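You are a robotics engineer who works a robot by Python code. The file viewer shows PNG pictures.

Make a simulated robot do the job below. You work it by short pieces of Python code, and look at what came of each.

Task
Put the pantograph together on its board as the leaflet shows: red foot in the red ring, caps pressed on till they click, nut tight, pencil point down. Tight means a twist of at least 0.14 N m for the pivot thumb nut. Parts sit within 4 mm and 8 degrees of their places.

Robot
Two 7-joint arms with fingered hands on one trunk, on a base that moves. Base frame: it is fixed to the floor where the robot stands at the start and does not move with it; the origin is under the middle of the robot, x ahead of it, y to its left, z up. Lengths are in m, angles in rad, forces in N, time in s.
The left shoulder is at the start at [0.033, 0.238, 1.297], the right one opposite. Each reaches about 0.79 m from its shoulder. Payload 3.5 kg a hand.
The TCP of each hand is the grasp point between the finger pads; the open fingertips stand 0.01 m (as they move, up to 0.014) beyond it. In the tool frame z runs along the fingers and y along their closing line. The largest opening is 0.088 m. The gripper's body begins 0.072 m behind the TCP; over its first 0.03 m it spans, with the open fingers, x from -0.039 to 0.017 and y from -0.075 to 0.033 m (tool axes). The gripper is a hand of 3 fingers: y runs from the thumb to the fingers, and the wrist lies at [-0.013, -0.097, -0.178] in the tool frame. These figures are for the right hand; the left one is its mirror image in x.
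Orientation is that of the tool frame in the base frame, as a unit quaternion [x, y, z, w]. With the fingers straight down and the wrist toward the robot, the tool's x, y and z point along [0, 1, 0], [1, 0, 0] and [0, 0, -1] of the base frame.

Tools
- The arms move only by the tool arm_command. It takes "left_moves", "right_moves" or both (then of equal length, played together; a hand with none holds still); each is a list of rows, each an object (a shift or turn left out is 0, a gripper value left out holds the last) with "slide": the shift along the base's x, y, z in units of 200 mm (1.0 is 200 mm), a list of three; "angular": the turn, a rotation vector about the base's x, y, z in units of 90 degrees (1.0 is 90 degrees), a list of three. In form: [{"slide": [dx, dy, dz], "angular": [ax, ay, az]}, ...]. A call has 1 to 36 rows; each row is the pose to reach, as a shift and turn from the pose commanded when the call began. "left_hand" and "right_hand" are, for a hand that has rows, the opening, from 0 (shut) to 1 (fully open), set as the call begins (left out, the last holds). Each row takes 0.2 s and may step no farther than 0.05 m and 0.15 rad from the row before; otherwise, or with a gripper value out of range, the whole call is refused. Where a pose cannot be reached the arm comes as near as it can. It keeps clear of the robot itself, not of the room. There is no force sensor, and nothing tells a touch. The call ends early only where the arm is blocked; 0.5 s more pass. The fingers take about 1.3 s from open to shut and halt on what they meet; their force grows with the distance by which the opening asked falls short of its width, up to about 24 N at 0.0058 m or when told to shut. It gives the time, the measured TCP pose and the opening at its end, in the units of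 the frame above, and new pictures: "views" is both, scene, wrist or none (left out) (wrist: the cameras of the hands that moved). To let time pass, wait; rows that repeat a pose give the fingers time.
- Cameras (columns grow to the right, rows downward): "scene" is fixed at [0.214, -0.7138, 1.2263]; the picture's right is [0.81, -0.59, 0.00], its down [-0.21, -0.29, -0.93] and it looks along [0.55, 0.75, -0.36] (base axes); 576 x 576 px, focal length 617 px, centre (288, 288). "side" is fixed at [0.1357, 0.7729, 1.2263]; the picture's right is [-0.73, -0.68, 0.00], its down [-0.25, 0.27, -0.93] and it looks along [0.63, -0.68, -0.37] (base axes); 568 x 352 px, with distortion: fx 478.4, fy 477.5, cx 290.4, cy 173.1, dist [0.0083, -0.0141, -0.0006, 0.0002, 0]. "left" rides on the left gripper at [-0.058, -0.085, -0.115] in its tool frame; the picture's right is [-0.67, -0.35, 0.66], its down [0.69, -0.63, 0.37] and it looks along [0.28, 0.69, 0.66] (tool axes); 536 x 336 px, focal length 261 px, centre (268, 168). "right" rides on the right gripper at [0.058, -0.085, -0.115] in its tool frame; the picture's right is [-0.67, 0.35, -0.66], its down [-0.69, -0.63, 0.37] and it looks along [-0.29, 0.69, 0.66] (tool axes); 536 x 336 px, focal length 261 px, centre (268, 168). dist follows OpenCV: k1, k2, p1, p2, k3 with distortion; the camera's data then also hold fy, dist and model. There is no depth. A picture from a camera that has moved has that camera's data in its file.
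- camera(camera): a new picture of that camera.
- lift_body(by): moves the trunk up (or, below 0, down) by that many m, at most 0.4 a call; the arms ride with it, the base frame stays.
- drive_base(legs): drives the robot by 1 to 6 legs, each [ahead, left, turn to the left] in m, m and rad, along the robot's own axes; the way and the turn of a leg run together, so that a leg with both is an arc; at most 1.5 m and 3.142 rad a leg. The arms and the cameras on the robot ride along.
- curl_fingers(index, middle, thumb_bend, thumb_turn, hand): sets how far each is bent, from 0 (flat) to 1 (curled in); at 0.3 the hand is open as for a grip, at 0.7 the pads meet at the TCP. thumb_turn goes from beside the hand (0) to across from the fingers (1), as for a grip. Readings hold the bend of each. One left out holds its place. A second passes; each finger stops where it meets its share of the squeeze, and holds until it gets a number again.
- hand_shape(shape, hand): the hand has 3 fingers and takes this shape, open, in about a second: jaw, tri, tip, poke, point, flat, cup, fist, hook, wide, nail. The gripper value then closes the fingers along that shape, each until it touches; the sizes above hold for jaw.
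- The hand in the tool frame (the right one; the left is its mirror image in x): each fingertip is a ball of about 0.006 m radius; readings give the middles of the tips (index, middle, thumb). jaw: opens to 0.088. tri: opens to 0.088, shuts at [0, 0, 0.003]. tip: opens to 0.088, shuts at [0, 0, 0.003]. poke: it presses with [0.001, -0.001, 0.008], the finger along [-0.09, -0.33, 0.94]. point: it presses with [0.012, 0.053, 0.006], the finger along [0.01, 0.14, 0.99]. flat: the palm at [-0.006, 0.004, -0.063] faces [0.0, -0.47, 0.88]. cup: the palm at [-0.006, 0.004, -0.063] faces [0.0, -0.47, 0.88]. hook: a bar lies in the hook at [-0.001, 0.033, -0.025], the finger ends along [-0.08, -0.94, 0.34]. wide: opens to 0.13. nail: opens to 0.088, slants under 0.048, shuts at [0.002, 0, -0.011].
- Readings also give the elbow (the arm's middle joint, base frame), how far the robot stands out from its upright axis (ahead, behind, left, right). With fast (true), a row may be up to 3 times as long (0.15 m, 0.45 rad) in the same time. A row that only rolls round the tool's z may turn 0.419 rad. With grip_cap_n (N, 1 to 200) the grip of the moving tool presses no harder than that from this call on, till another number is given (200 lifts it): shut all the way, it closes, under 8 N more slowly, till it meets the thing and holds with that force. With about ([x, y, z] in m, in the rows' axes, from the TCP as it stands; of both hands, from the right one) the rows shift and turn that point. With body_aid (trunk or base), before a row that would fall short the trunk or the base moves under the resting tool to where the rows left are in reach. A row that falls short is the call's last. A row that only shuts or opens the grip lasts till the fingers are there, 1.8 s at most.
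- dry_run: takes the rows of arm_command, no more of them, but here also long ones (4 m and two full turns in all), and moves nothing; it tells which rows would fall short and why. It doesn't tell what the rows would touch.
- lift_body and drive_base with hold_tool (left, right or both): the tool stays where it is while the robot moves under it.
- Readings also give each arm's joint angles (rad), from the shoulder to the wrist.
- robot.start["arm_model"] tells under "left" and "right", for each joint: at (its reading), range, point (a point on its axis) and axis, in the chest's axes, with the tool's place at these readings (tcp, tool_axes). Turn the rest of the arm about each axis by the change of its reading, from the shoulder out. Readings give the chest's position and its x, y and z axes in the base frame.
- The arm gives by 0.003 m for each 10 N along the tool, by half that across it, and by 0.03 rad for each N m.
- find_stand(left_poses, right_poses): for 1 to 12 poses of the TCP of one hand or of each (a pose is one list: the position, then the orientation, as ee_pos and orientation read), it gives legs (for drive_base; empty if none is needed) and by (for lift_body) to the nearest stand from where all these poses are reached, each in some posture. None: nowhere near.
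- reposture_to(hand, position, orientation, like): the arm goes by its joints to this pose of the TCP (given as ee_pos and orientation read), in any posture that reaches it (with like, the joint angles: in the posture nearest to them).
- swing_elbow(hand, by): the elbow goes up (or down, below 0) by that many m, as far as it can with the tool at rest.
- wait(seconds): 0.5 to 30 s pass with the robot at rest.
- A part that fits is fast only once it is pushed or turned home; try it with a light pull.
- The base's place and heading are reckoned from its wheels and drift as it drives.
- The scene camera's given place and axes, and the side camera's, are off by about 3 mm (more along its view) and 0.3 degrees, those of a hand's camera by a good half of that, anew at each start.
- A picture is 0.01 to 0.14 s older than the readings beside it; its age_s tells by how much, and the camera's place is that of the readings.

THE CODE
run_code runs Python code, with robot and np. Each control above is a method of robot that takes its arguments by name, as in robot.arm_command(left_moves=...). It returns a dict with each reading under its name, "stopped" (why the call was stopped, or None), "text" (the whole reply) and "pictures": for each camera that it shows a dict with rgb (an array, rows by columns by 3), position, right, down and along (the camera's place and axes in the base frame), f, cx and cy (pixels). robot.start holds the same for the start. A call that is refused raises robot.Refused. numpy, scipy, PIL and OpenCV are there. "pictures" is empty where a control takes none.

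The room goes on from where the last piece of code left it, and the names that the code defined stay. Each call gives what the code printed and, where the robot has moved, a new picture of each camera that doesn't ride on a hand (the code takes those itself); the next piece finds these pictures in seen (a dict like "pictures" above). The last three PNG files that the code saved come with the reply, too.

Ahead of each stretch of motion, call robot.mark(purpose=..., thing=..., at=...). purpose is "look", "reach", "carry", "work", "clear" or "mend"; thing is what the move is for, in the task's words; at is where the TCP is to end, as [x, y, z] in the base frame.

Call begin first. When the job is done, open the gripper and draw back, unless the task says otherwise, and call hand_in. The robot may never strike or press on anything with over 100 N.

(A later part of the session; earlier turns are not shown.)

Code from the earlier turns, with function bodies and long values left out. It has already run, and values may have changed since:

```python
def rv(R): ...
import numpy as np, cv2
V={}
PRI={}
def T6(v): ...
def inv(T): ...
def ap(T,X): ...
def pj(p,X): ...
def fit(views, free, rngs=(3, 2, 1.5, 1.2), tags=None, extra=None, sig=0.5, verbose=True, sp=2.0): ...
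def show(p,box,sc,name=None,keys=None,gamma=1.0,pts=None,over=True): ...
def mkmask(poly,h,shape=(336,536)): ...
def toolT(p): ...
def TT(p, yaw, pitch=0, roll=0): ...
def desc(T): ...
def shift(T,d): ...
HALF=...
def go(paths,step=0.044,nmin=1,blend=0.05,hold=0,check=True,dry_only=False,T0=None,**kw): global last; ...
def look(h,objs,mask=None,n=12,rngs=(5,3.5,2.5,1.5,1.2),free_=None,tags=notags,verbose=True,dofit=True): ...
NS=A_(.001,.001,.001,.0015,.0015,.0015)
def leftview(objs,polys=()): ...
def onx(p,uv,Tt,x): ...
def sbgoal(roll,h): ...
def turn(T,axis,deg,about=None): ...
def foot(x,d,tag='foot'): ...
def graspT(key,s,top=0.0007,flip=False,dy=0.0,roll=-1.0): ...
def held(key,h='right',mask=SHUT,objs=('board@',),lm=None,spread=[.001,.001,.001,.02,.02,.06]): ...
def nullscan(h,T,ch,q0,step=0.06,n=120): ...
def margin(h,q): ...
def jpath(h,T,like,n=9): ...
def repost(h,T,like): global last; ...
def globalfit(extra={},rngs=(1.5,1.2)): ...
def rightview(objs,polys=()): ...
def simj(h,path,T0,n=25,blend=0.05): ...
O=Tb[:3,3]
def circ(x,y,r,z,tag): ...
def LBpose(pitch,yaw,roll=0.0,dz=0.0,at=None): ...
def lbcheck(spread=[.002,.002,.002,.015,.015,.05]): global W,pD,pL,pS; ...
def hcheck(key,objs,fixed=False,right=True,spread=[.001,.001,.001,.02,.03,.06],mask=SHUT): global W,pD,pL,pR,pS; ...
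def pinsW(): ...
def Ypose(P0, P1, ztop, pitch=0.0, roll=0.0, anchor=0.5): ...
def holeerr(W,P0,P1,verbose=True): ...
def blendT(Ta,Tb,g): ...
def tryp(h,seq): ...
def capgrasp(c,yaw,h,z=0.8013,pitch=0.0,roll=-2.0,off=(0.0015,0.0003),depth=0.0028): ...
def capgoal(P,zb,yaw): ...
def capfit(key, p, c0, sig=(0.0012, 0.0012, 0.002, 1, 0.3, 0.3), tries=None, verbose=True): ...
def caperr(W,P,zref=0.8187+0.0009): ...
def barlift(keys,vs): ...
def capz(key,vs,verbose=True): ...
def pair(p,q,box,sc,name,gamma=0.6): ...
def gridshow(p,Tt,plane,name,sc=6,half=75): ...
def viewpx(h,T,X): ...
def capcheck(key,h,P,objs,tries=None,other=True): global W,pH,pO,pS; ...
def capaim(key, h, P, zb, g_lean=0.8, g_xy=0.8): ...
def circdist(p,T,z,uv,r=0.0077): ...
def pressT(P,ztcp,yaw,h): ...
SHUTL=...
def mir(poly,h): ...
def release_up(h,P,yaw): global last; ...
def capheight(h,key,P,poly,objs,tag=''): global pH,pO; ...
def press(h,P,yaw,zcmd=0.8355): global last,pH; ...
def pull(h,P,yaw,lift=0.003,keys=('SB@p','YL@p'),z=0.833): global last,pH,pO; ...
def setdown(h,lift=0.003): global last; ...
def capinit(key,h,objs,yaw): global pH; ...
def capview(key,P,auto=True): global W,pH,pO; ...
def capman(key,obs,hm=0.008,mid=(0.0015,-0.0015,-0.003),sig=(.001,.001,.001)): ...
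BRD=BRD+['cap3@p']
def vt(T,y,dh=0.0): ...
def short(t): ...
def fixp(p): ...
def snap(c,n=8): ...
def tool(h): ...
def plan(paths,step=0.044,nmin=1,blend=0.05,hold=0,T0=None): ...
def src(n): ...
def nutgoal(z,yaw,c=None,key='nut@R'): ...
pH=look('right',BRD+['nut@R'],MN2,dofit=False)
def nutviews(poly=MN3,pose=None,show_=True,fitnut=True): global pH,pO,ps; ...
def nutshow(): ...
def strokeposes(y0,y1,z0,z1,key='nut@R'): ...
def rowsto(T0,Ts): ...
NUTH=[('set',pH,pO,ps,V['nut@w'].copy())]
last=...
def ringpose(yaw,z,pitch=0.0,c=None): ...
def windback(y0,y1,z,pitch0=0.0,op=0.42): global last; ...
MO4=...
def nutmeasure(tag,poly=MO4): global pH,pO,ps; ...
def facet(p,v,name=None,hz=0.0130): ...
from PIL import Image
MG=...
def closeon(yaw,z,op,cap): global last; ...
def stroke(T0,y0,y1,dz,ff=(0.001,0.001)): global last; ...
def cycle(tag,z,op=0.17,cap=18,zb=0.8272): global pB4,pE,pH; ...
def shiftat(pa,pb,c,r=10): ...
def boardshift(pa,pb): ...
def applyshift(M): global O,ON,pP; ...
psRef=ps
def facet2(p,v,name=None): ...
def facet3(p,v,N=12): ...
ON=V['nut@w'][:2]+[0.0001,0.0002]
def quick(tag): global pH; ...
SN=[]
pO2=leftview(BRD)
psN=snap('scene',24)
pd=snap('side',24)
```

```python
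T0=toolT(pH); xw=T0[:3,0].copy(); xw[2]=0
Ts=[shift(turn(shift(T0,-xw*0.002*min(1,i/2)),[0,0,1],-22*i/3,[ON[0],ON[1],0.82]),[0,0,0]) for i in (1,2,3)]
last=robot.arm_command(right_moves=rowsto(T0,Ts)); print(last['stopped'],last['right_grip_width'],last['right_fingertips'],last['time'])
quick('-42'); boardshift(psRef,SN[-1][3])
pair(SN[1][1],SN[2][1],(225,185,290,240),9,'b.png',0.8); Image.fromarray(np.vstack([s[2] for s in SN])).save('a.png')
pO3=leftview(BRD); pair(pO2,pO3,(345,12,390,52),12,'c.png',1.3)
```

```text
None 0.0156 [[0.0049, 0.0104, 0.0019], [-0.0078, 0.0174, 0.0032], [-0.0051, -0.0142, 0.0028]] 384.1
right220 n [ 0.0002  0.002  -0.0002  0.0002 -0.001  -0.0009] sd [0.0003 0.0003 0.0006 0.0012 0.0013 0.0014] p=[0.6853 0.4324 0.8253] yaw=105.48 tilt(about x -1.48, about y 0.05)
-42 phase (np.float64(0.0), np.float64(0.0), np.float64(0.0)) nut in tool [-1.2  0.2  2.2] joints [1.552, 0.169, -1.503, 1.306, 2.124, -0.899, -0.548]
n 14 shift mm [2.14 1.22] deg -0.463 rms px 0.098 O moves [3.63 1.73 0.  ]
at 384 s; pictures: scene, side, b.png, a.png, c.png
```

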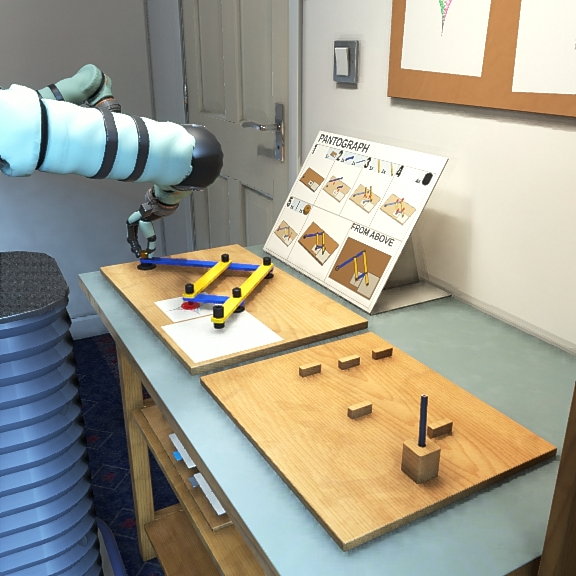

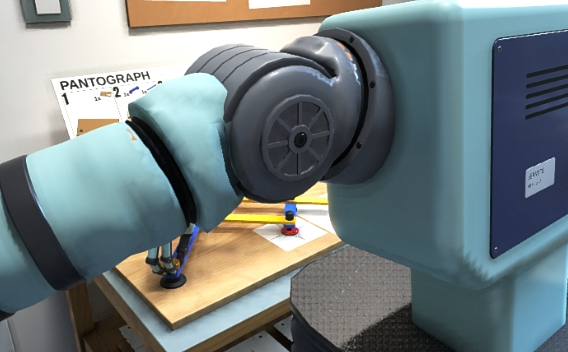

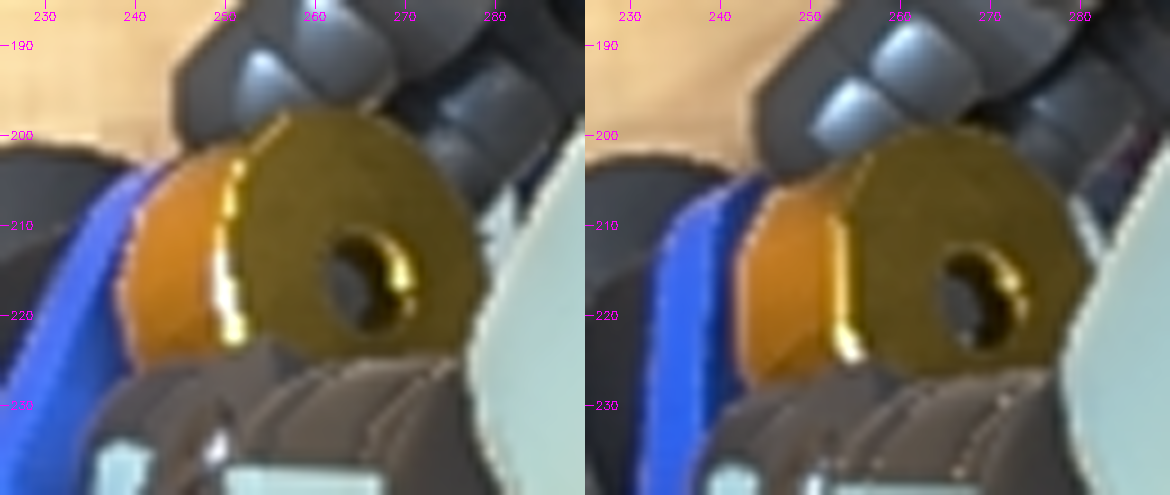

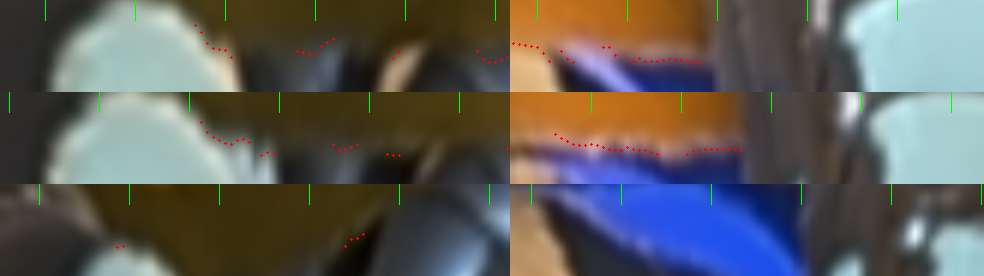

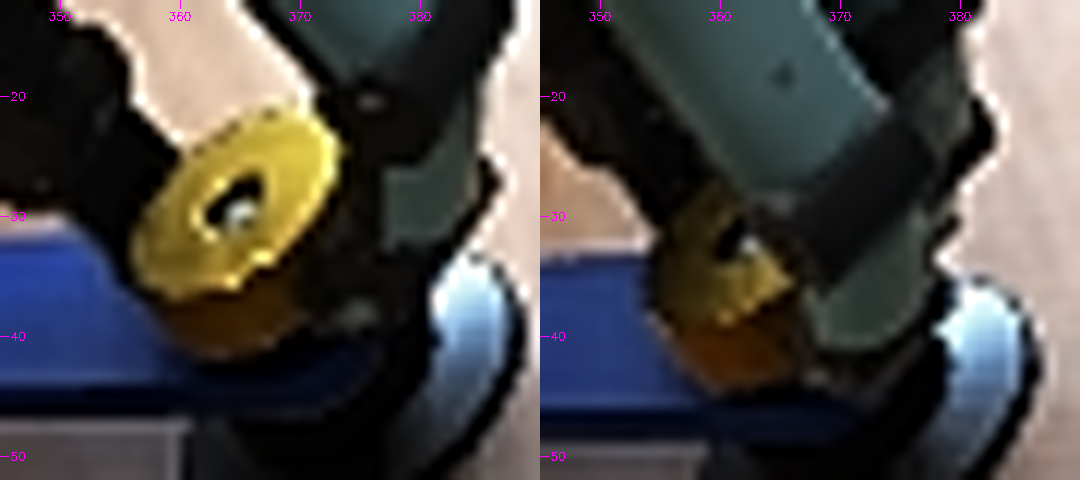

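```python
psN=snap('scene',24); M2=boardshift(psRef,psN); applyshift(M2); psRef=psN
quick('now'); 
Tb=T6(V['board@']); print([np.round(ap(Tb,[V[a][0],V[b][0],0]),4) for a in('d_bx0','d_bx1') for b in('d_by0','d_by1')],O)
LP=np.array([0.792,0.437]); LY=-100
Tl=TT([LP[0],LP[1],0.812],LY,0,-2); T0l=tool('left'); print(desc(T0l))
pathL=[TT([0.785,0.56,0.90],-88,0,-1),shift(Tl,[0,0.01,0.035]),Tl]
go({'left':pathL+[shift(Tl,[0,0,-0.015])]},dry_only=True)
pO=leftview(BRD); show(pO,(100,0,536,250),2,'a.png',pts=[pj(pO,[LP[0]+a,LP[1]+b,0.7921]) for a,b in((0,0),(-0.004,-0.025),(0.004,0.025))])
```

```text
n 14 shift mm [2.15 1.22] deg -0.466 rms px 0.099 O moves [3.65 1.73 0.  ]
right222 n [-0.0002  0.0007 -0.0016 -0.0029 -0.0022  0.0005] sd [0.0002 0.0002 0.0002 0.0008 0.0011 0.0013] p=[0.6837 0.4317 0.8265] yaw=105.68 tilt(about x -1.43, about y -0.01)
now phase (np.float64(3.0), np.float64(0.85), np.float64(1.44)) nut in tool [-6.9  2.3  3.4] joints [1.552, 0.169, -1.503, 1.306, 2.124, -0.899, -0.548]
[array([ 0.5633, -0.0027,  0.7921]), array([0.6099, 0.4924, 0.7921]), array([ 0.8799, -0.0326,  0.7921]), array([0.9266, 0.4625, 0.7921])] [0.6901 0.4361 0.7921]
p=[0.7688 0.7115 0.9621] yaw=-70.32 tilt(about x -0.16, about y 0.14)
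10 every row is in reach
at 384 s; pictures: scene, side, a.png
```

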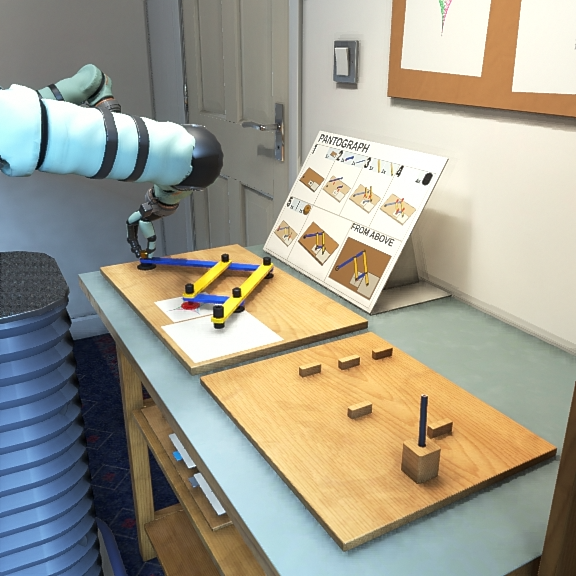

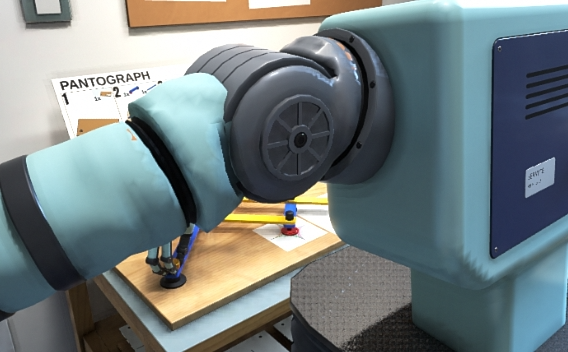

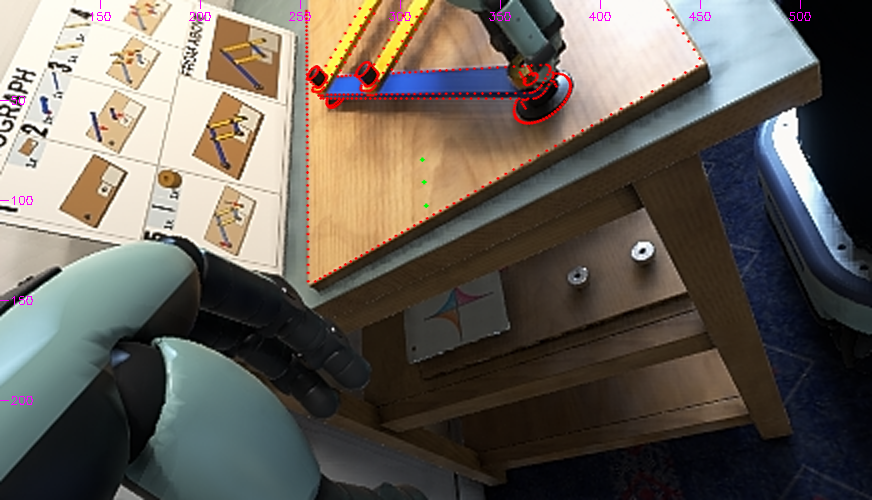

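```python
LP=np.array([0.792,0.432])
Tl=TT([LP[0],LP[1],0.812],LY,0,-2)
robot.mark(purpose='reach',thing='board (steady it while the nut is tightened)',at=[float(LP[0]),float(LP[1]),0.803])
a=plan({'left':[TT([0.785,0.56,0.90],-88,0,-1),shift(Tl,[0,0.01,0.035]),Tl]},step=0.04,blend=0.03)
mv=a['left_moves']; l=mv[-1]
for dz in (-0.005,-0.009,-0.012,-0.0148): mv.append({'slide':[l['slide'][0],l['slide'][1],l['slide'][2]+dz/0.2],'angular':l['angular']})
t=robot.dry_run(left_moves=mv)['text']; print(t)
last=robot.arm_command(left_moves=mv); print(last['stopped'],last['time'],last['left_fingertips'],last['right_fingertips']); print(desc(tool('left')),desc(tool('right')))
pO=look('left',BRD,HALF,tags=lambda k,t:t!='stud'); show(pO,(0,0,536,336),2,'a.png',gamma=0.7)
psN=snap('scene',24); boardshift(psRef,psN)
```

```text
every row is in reach
left fingertips at the last pose, as now bent (base frame): [[0.783, 0.41, 0.794], [0.797, 0.407, 0.794], [0.796, 0.456, 0.794]]
None 387.4 [[-0.005, 0.0243, 0.0032], [0.0087, 0.0245, 0.0026], [0.0, -0.0254, 0.002]] [[0.0052, 0.0091, 0.0031], [-0.0098, 0.014, 0.0039], [0.0044, -0.0026, -0.0005]]
p=[0.7919 0.4303 0.8047] yaw=-100.10 tilt(about x -1.43, about y 0.37) p=[0.6816 0.4358 0.8276] yaw=105.25 tilt(about x -1.74, about y 0.16)
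  left224 board@:194/0.36 SB@p:134/0.24 LB@p:121/0.19 YS@p:78/0.16 YL@p:69/0.12 cap2@p:47/0.21 cap3@p:8/0.19
left224 n [ 0.0015 -0.0008  0.0002 -0.0047 -0.0032  0.0008] sd [0.0002 0.0001 0.0001 0.0004 0.0006 0.0004] p=[0.7906 0.4302 0.8041] yaw=-99.89 tilt(about x -1.66, about y 0.28)
n 14 shift mm [ 1.36 -0.48] deg -0.238 rms px 0.068 O moves [ 2.14 -0.23  0.  ]
at 387 s; pictures: scene, side, a.png
```

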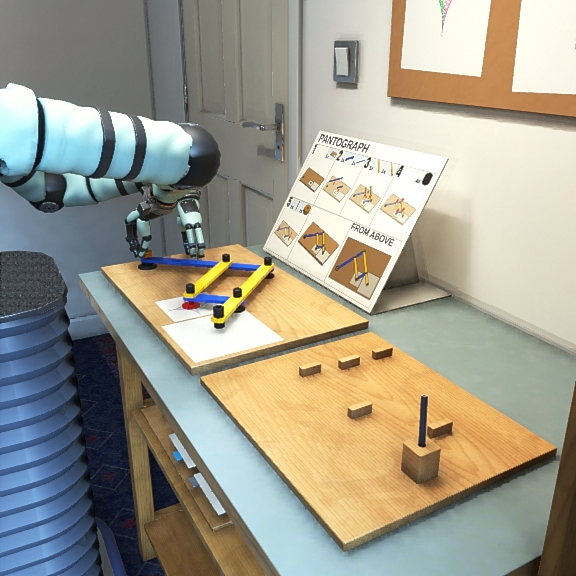

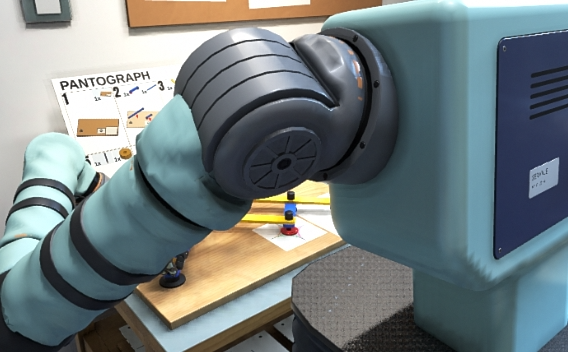

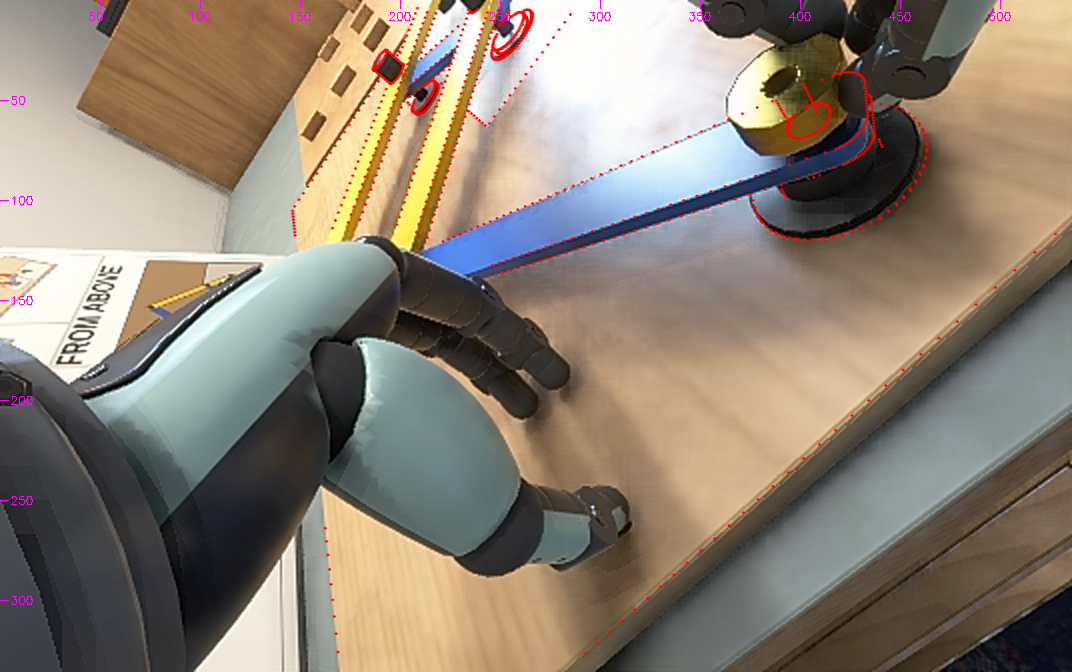

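```python
print(last['left_elbow'],last['right_elbow'],last['chest position'])
M3=boardshift(psRef,psN); applyshift(M3); psRef=psN
MLN=[(340,0),(536,0),(536,40),(475,40),(468,52),(445,53),(428,45),(422,22),(400,14),(380,21),(350,15)]
def leftnut(tag,extra=MLN,dofit=True):
    global pO
    pO=look('left',BRD+['nut@w'],HALF,dofit=False); pO['mask']|=mkmask(extra,'right')
    fit([pO],{'n_'+pO['id']:None},rngs=(4,3,2,1.2),tags=lambda k,t:t!='stud' and k!='nut@w',verbose=False)
    v=V['nut@w'].copy(); fit([pO],{'nut@w':[0,1]},rngs=(2,1.5,1.2),tags=lambda k,t:k=='nut@w',verbose=False); v2=V['nut@w'].copy(); V['nut@w']=v
    r=facet3(pO,v2); print(tag,'left-cam phase',r[:3],'nut',np.round(v2[:3],4),'left',desc(toolT(pO))); LN.append((tag,pO,r[3])); return v2
LN=[]
v2=leftnut('a'); show(pO,(350,0,470,125),8,'a.png',gamma=0.7)
pH=look('right',BRD+['nut@w'],mir(SHUTL,'right'),tags=lambda k,t:t!='stud' and k!='nut@w',rngs=(4,3,2,1.2))
print('nut in tool',np.round(ap(inv(toolT(pH)),V['nut@w'][:3]+[0,0,0.0094])*1000,1)); show(pH,(195,170,305,280),8,'b.png',gamma=0.7)
Image.fromarray(LN[0][2]).save('c.png')
```

```text
[0.5708, 0.6601, 0.9306] [0.6242, 0.0797, 1.0783] [0.3031, 0.3033, 1.138]
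n 14 shift mm [ 1.36 -0.48] deg -0.238 rms px 0.068 O moves [ 2.14 -0.23  0.  ]
a left-cam phase (np.float64(1.0), np.float64(0.3), np.float64(1.31)) nut [0.692  0.4359 0.8138] left p=[0.7926 0.4306 0.8048] yaw=-100.08 tilt(about x -1.59, about y 0.30)
  right226 board@:97/0.29 LB@p:40/0.60
right226 n [ 0.0002 -0.0002 -0.002  -0.003  -0.0021  0.0009] sd [0.0002 0.0002 0.0002 0.0009 0.0012 0.0013] p=[0.6812 0.4344 0.8289] yaw=105.44 tilt(about x -1.64, about y 0.13)
nut in tool [-10.6  -1.9   5.7]
at 387 s; pictures: a.png, b.png, c.png
```

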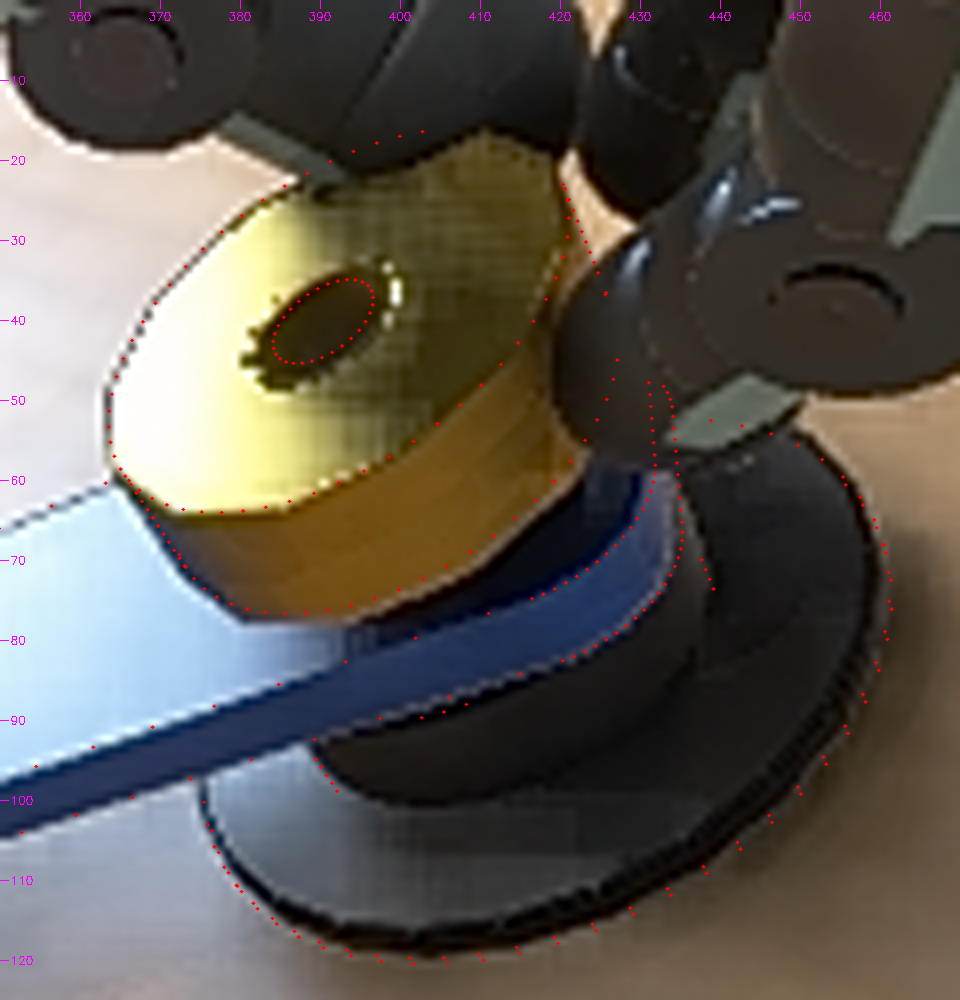

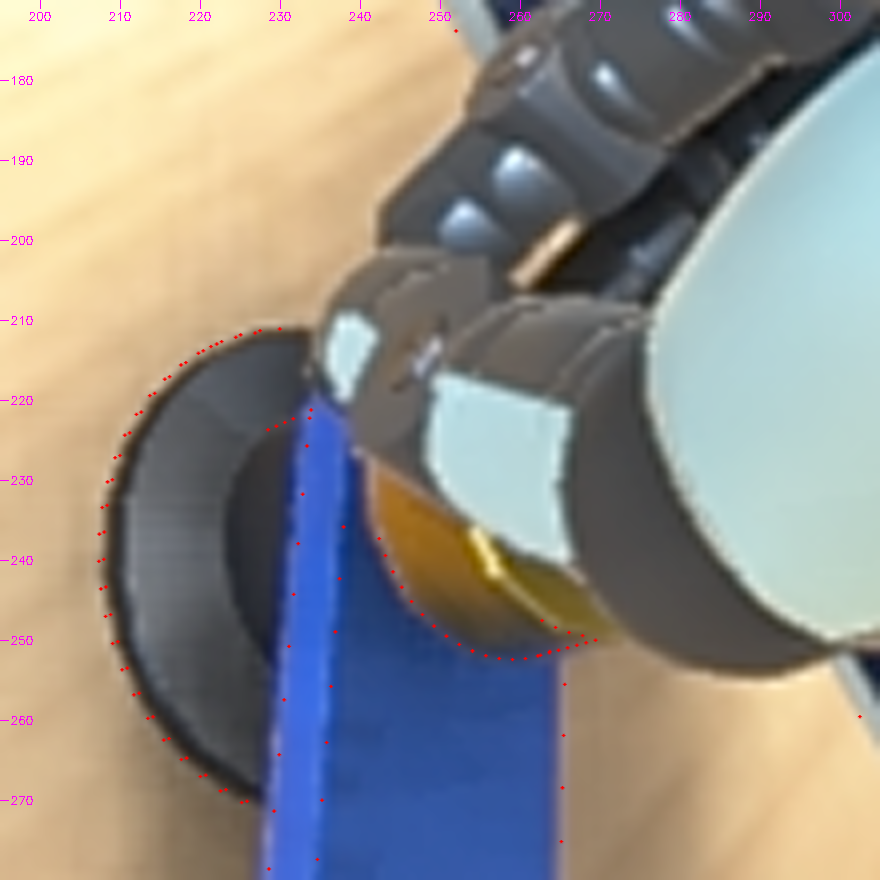

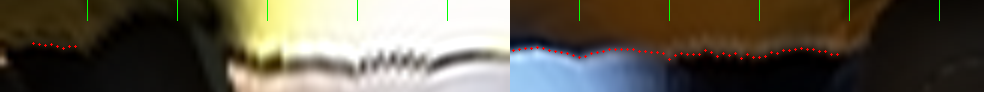

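```python
ON=v2[:2].copy(); V['nut@w'][:2]=ON
T0=toolT(pH); Tg=ringpose(113,0.8268,c=ON)
robot.mark(purpose='mend',thing='pivot thumb nut',at=[float(v) for v in Tg[:3,3]])
Ts=[T0,blendT(T0,Tg,0.1),blendT(T0,Tg,0.4),blendT(T0,Tg,0.8),Tg]
mv=rowsto(T0,Ts); print(robot.dry_run(right_moves=mv+rowsto(T0,[ringpose(y,0.8268,c=ON) for y in (105,97,89,81)]))['text'][:200])
last=robot.arm_command(right_moves=mv,right_hand=0.42,grip_cap_n=24); print(last['stopped'],last['right_grip_width'],last['right_fingertips'],last['time'])
pH=look('right',BRD+['nut@w'],MO4,tags=lambda k,t:t!='stud' and k!='nut@w',rngs=(4,3,2,1.2))
v=V['nut@w'].copy(); fit([pH],{'nut@w':[0,1]},rngs=(2,1.5,1.2),tags=lambda k,t:k=='nut@w',verbose=False); vr=V['nut@w'].copy(); V['nut@w']=v
print('nut in tool',np.round(ap(inv(toolT(pH)),vr[:3]+[0,0,0.0094])*1000,1),facet3(pH,vr)[:3]); show(pH,(195,170,305,280),8,'b.png',gamma=0.7)
v2=leftnut('b',[(340,0),(536,0),(536,60),(440,70),(428,45),(422,15),(350,10)]); show(pO,(350,0,470,125),8,'a.png',gamma=0.7)
boardshift(psRef,snap('scene',16))
```

```text
every row is in reach
right fingertips at the last pose, as now bent (base frame): [[0.69, 0.447, 0.821], [0.705, 0.45, 0.82], [0.688, 0.435, 0.824]]
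None 0.0379 [[0.005, 0.0251, 0.0028], [-0.0095, 0.0249, 0.0024], [-0.0002, -0.0253, 0.0013]] 389.5
  right227 board@:93/0.31 LB@p:54/0.53
right227 n [ 0.0001  0.0005 -0.0007 -0.0019 -0.0025  0.0007] sd [0.0002 0.0002 0.0003 0.0009 0.0011 0.0013] p=[0.6928 0.4329 0.8271] yaw=112.67 tilt(about x -1.72, about y -0.05)
nut in tool [-0.4  2.3  4. ] (np.float64(29.5), np.float64(0.78), np.float64(1.29))
b left-cam phase (np.float64(0.0), np.float64(0.55), np.float64(1.44)) nut [0.6919 0.436  0.8138] left p=[0.793  0.4305 0.8054] yaw=-100.03 tilt(about x -1.11, about y 0.25)
n 14 shift mm [0.09 0.1 ] deg -0.003 rms px 0.039 O moves [ 0.1  0.1 -0. ]
at 389 s; pictures: scene, side, b.png, a.png
```

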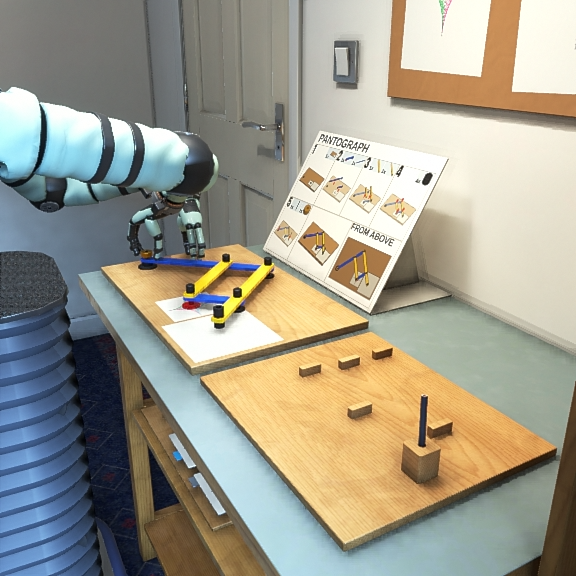

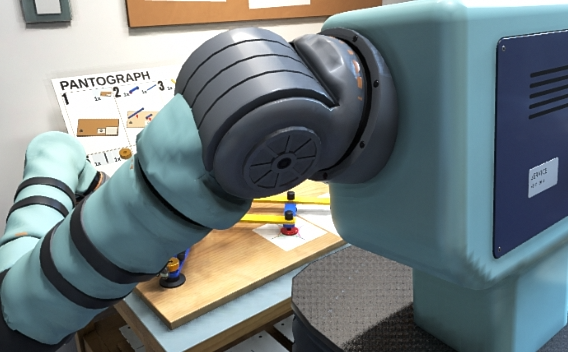

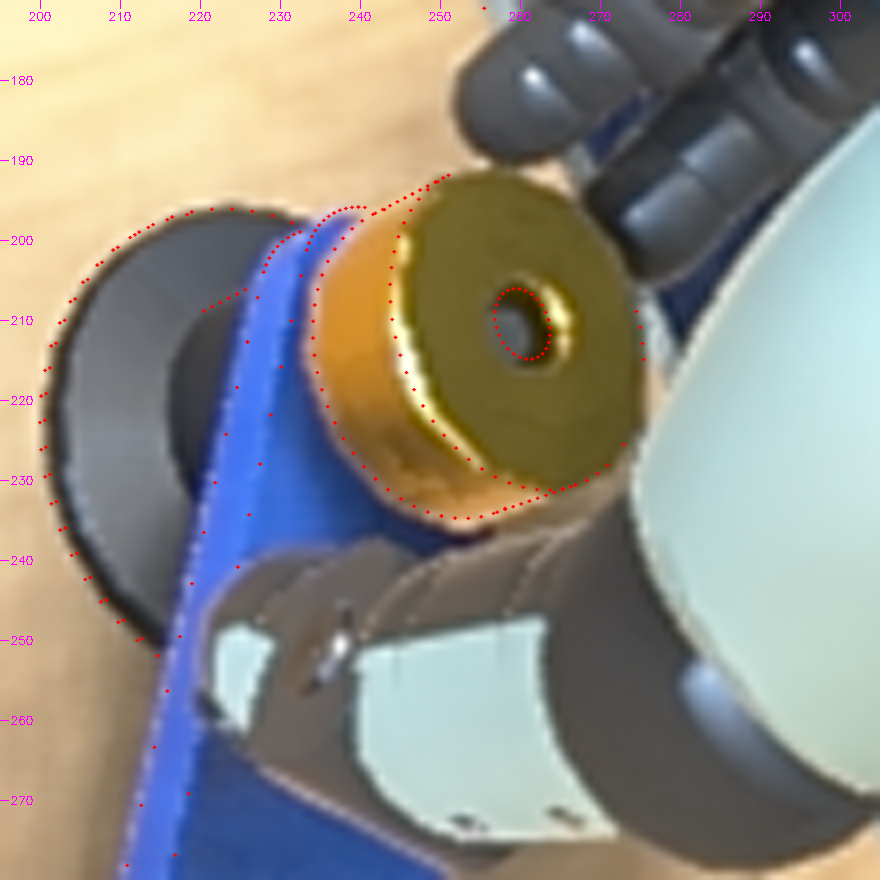

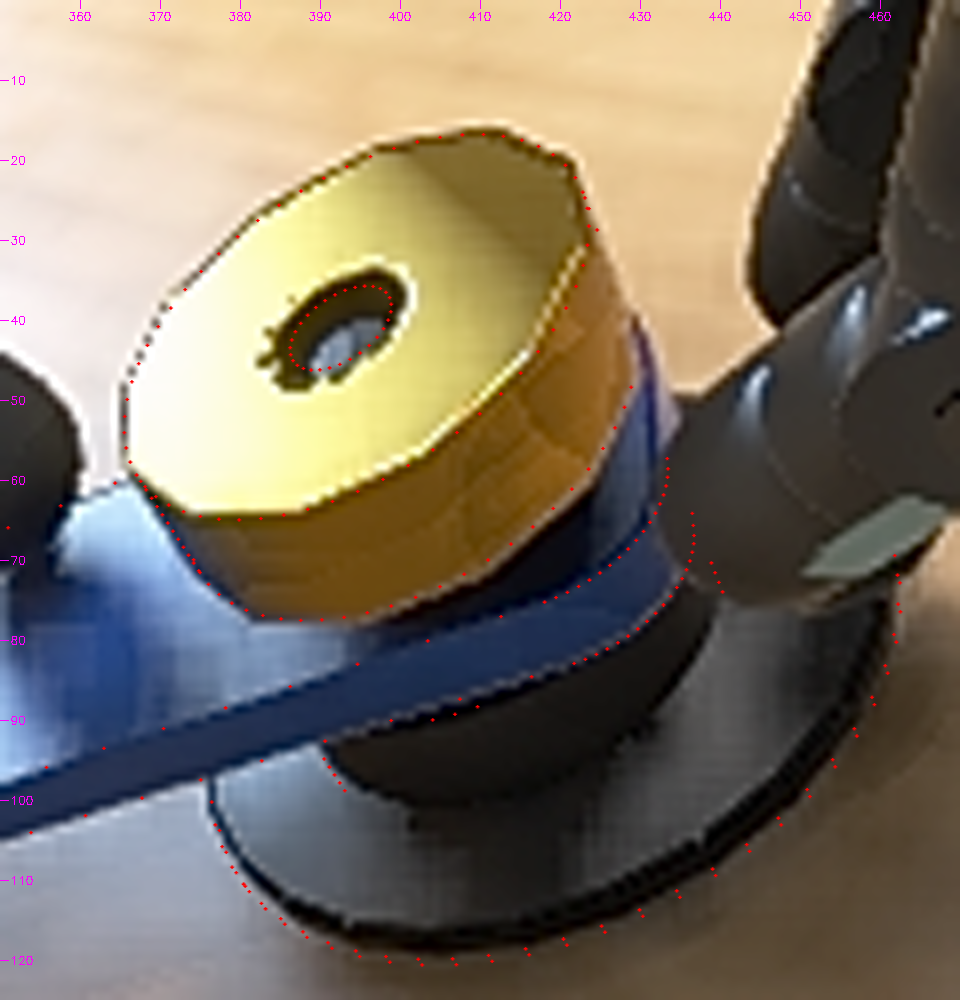

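```python
robot.mark(purpose='work',thing='pivot thumb nut',at=[float(v) for v in ringpose(80,0.8268,c=ON)[:3,3]])
Tc=closeon(112.7,0.8266,0.12,24)
MLG=[(340,0),(536,0),(536,80),(425,80),(415,45),(420,15),(365,25),(364,70),(340,70)]
v2=leftnut('c',MLG); 
stroke(Tc,112.7,94.7,0.0,ff=(0,0))
v2=leftnut('d',MLG); quick('held-18'); boardshift(psRef,SN[-1][3])
pair(LN[-2][1],LN[-1][1],(350,5,445,100),6,'a.png',0.8); show(pH,(195,170,305,280),8,'b.png',gamma=0.7,keys=[])
```

```text
closed 0.0182 [[0.0083, 0.0113, 0.0038], [-0.0107, 0.0135, 0.0028], [-0.0003, -0.0145, 0.0021]] 390.6
c left-cam phase (np.float64(29.5), np.float64(0.63), np.float64(1.39)) nut [0.6917 0.4358 0.8138] left p=[0.7929 0.4299 0.8051] yaw=-100.03 tilt(about x -1.13, about y 0.24)
3 every row is in reach right fingertips at the last pose, as 
None 0.014 [[0.0067, 0.0105, 0.0037], [-0.0102, 0.0142, 0.0034], [-0.0045, -0.0156, 0.0023]] 391.8
d left-cam phase (np.float64(27.5), np.float64(1.22), np.float64(1.65)) nut [0.6925 0.4355 0.8138] left p=[0.7923 0.4288 0.8038] yaw=-99.98 tilt(about x -1.18, about y 0.25)
right231 n [ 0.0014  0.0015 -0.0019 -0.0035 -0.0011  0.0002] sd [0.0002 0.0002 0.0002 0.0008 0.0011 0.0012] p=[0.6884 0.4345 0.8267] yaw=95.45 tilt(about x -2.09, about y -0.02)
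held-18 phase (np.float64(2.5), np.float64(0.88), np.float64(1.55)) nut in tool [-3.5  0.9  3.6] joints [1.6, 0.187, -1.583, 1.353, 2.002, -0.721, -0.342]
n 14 shift mm [ 0.02 -0.01] deg 0.006 rms px 0.057 O moves [ 0.   -0.02  0.  ]
at 392 s; pictures: scene, side, a.png, b.png
```

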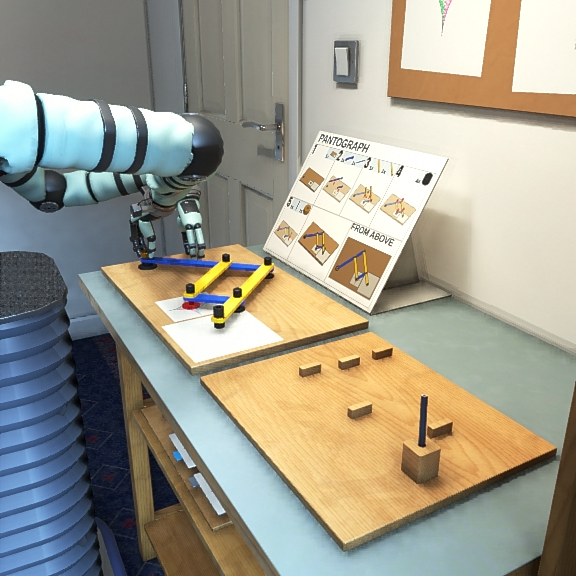

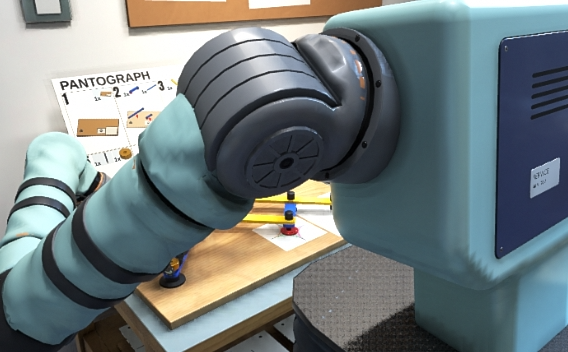

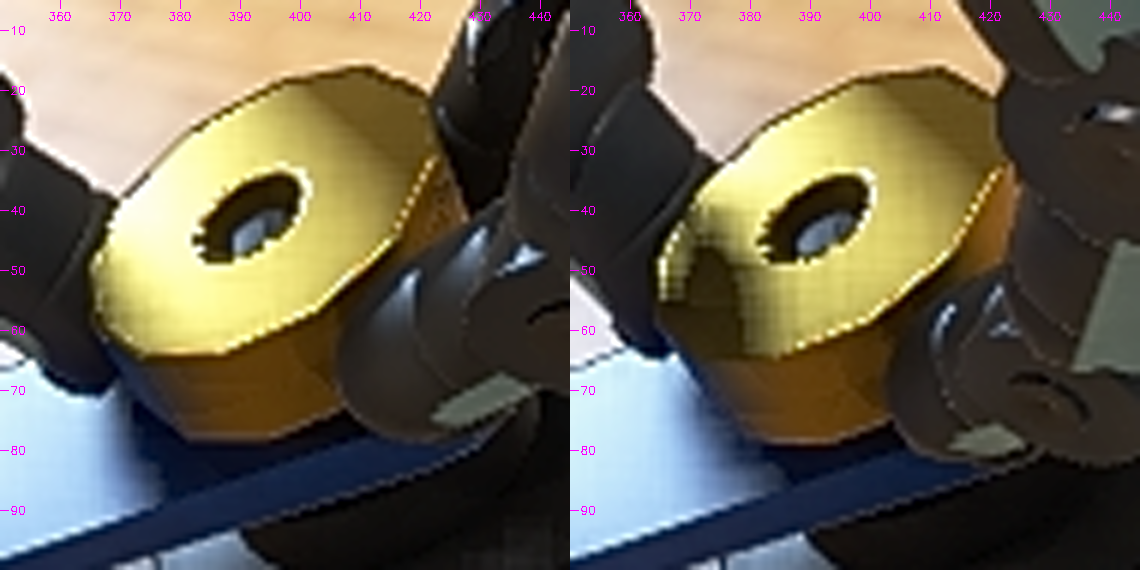

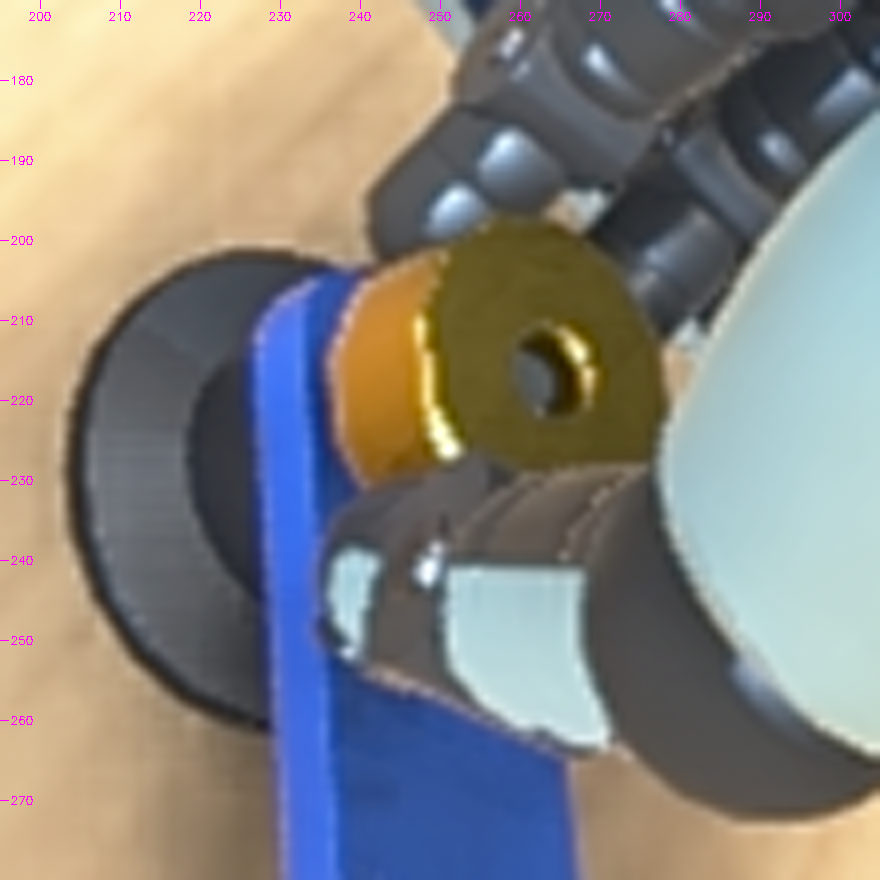

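```python
stroke(toolT(pH),95.4,77.4,0.0,ff=(0,0))
v2=leftnut('e',MLG); quick('held-36'); boardshift(psRef,SN[-1][3])
pair(LN[-2][1],LN[-1][1],(350,5,445,100),6,'a.png',0.8); show(pH,(195,170,305,280),8,'b.png',gamma=0.7,keys=[])
```

```text
3 every row is in reach right fingertips at the last pose, as 
None 0.0097 [[0.0048, 0.0051, 0.0009], [-0.0093, 0.011, 0.0028], [0.0099, -0.0016, -0.0018]] 392.9
e left-cam phase (np.float64(27.0), np.float64(0.64), np.float64(1.43)) nut [0.6923 0.4358 0.8138] left p=[0.7927 0.4311 0.8051] yaw=-100.07 tilt(about x -1.32, about y 0.36)
right233 n [ 0.     -0.     -0.0027 -0.0036 -0.0017  0.001 ] sd [0.0002 0.0002 0.0002 0.0007 0.0012 0.0012] p=[0.6857 0.4414 0.8256] yaw=76.99 tilt(about x -2.00, about y 0.02)
held-36 phase (np.float64(29.5), np.float64(0.37), np.float64(1.26)) nut in tool [-6.8 -3.9  2.3] joints [1.834, 0.168, -1.857, 1.497, 1.494, -0.368, 0.485]
n 14 shift mm [0.1 0.1] deg 0.0 rms px 0.082 O moves [0.1 0.1 0. ]
at 393 s; pictures: scene, side, a.png, b.png
```

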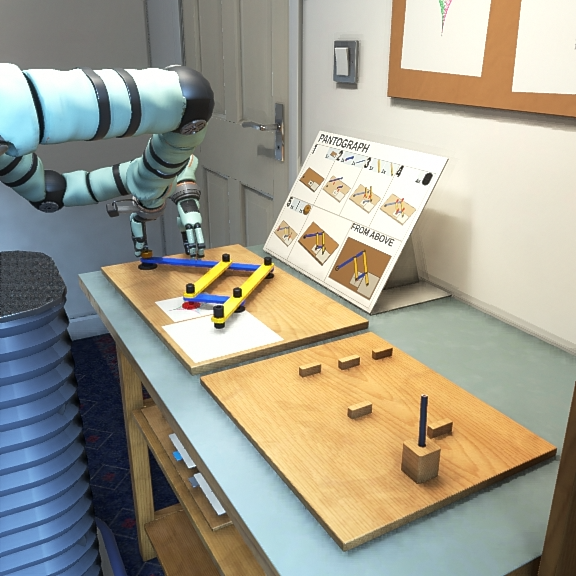

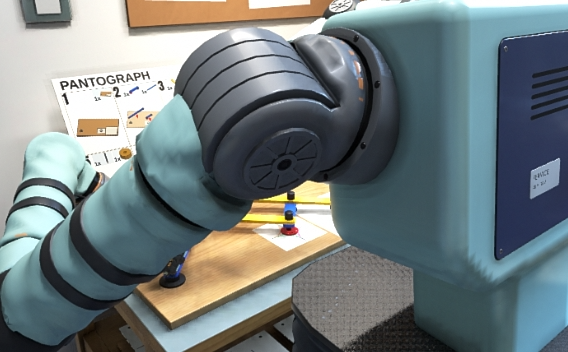

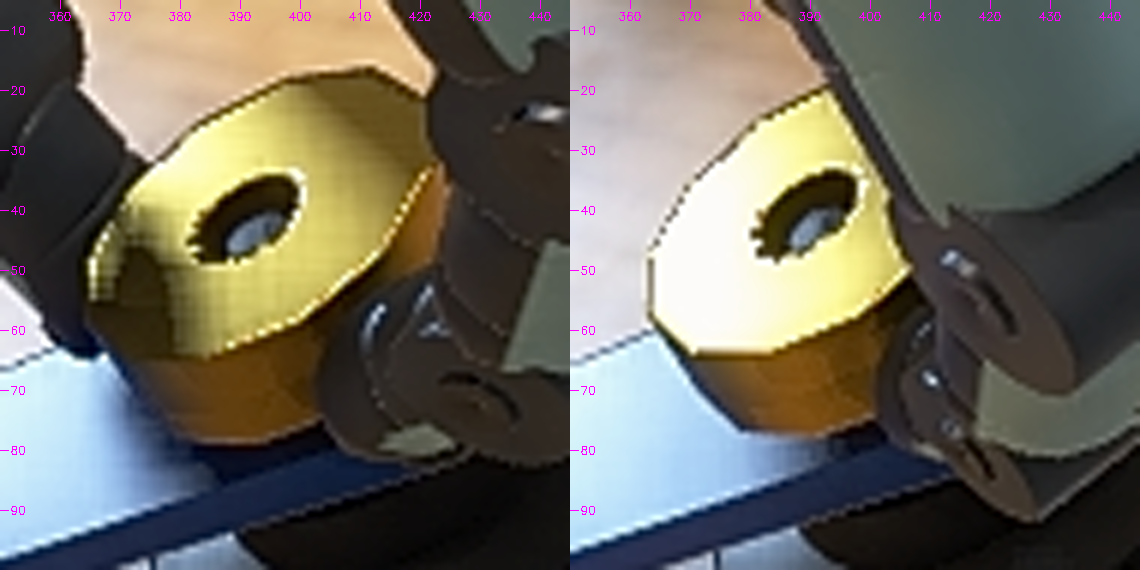

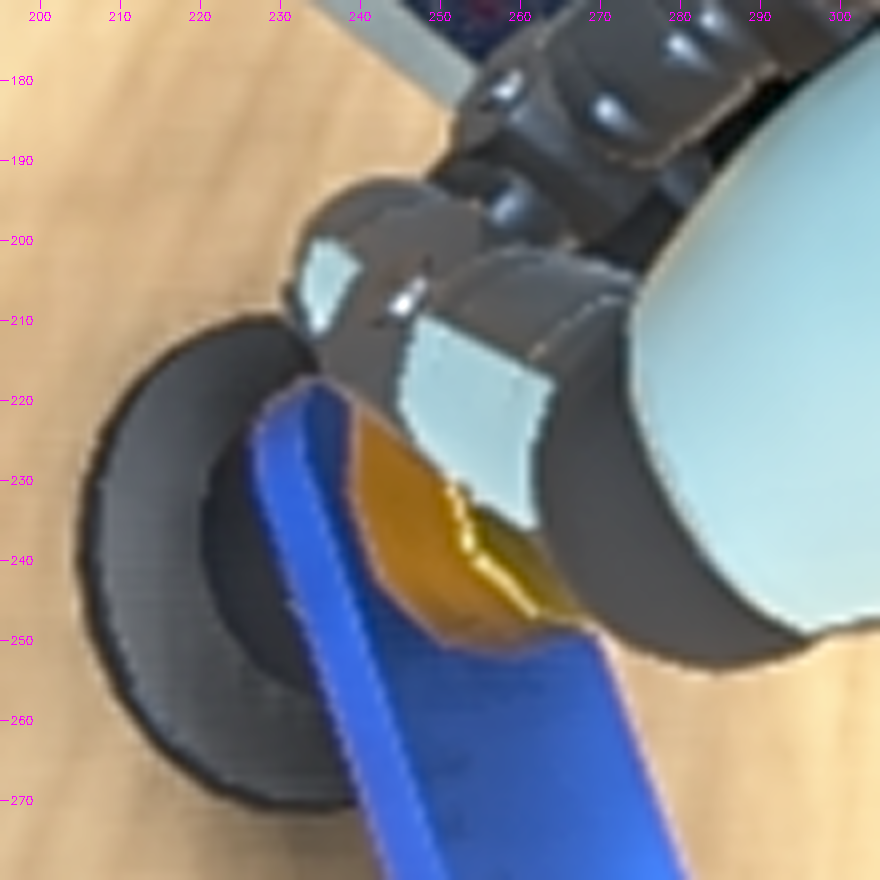

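```python
MU=[(226,205),(240,188),(250,165),(270,148),(335,110),(400,110),(536,150),(536,336),(430,336),(360,240),(305,285),(255,283),(218,262),(220,238),(236,228)]
def precise(n=32):
    p=look('right',BRD,MU,n=n,tags=lambda k,t:t!='stud',rngs=(4,3,2,1.2),dofit=False); PRI['n_'+p['id']]=(np.zeros(6),NS*4)
    fit([p],{'n_'+p['id']:None},rngs=(4,3,2,1.2,1.2),tags=lambda k,t:t!='stud',verbose=False); return p
print(last['right_bend'],last['right_ee_pos'],last['right_orientation'],last['right_joint angles'])
q1=precise(); show(q1,(0,0,536,336),2,'a.png',gamma=0.7)
robot.mark(purpose='work',thing='pivot thumb nut',at=[float(v) for v in toolT(q1)[:3,3]])
last=robot.curl_fingers(index=0.53,middle=0.53,thumb_bend=0.53,thumb_turn=1.0,hand='right')
print(last['right_bend'],last['right_ee_pos'],last['right_orientation'],last['right_joint angles'],last['right_fingertips'],last['time'])
q2=precise(); show(q2,(0,0,536,336),2,'b.png',gamma=0.7)
D=inv(toolT(q2))@toolT(q1); print('loaded minus free, tool frame: mm',np.round(D[:3,3]*1000,2),'mrad',np.round(rv(D[:3,:3])*1000,1)); print(desc(toolT(q1)),desc(toolT(q2)))
print('nut in tool',np.round(ap(inv(toolT(q2)),V['nut@w'][:3]+[0,0,0.0094])*1000,1))
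v2=leftnut('f',MLG); pair(LN[1][1],LN[-1][1],(350,5,445,100),6,'c.png',0.8)
```

```text
[0.71, 0.66, 0.67, 0.96] [0.6851, 0.4433, 0.8253] [0.112, 0.994, 0.019, 0.001] [1.834, 0.168, -1.857, 1.497, 1.494, -0.368, 0.485]
[0.53, 0.53, 0.52, 1.0] [0.6914, 0.441, 0.8231] [0.114, 0.993, 0.016, 0.002] [1.831, 0.168, -1.857, 1.48, 1.529, -0.37, 0.443] [[0.0052, 0.0245, 0.0028], [-0.0087, 0.0248, 0.0031], [-0.0068, -0.0231, 0.0008]] 394.9
loaded minus free, tool frame: mm [ 7.15  1.12 -1.83] mrad [ 2.8  1.5 -2.9]
p=[0.6857 0.4414 0.8257] yaw=77.17 tilt(about x -1.81, about y 0.13) p=[0.6924 0.4388 0.8238] yaw=77.00 tilt(about x -1.97, about y 0.05)
nut in tool [-0.2 -2.9  0.6]
f left-cam phase (np.float64(27.0), np.float64(0.24), np.float64(1.35)) nut [0.6922 0.4354 0.8138] left p=[0.793  0.4293 0.8043] yaw=-99.92 tilt(about x -1.21, about y 0.20)
at 395 s; pictures: scene, side, a.png, b.png, c.png
```

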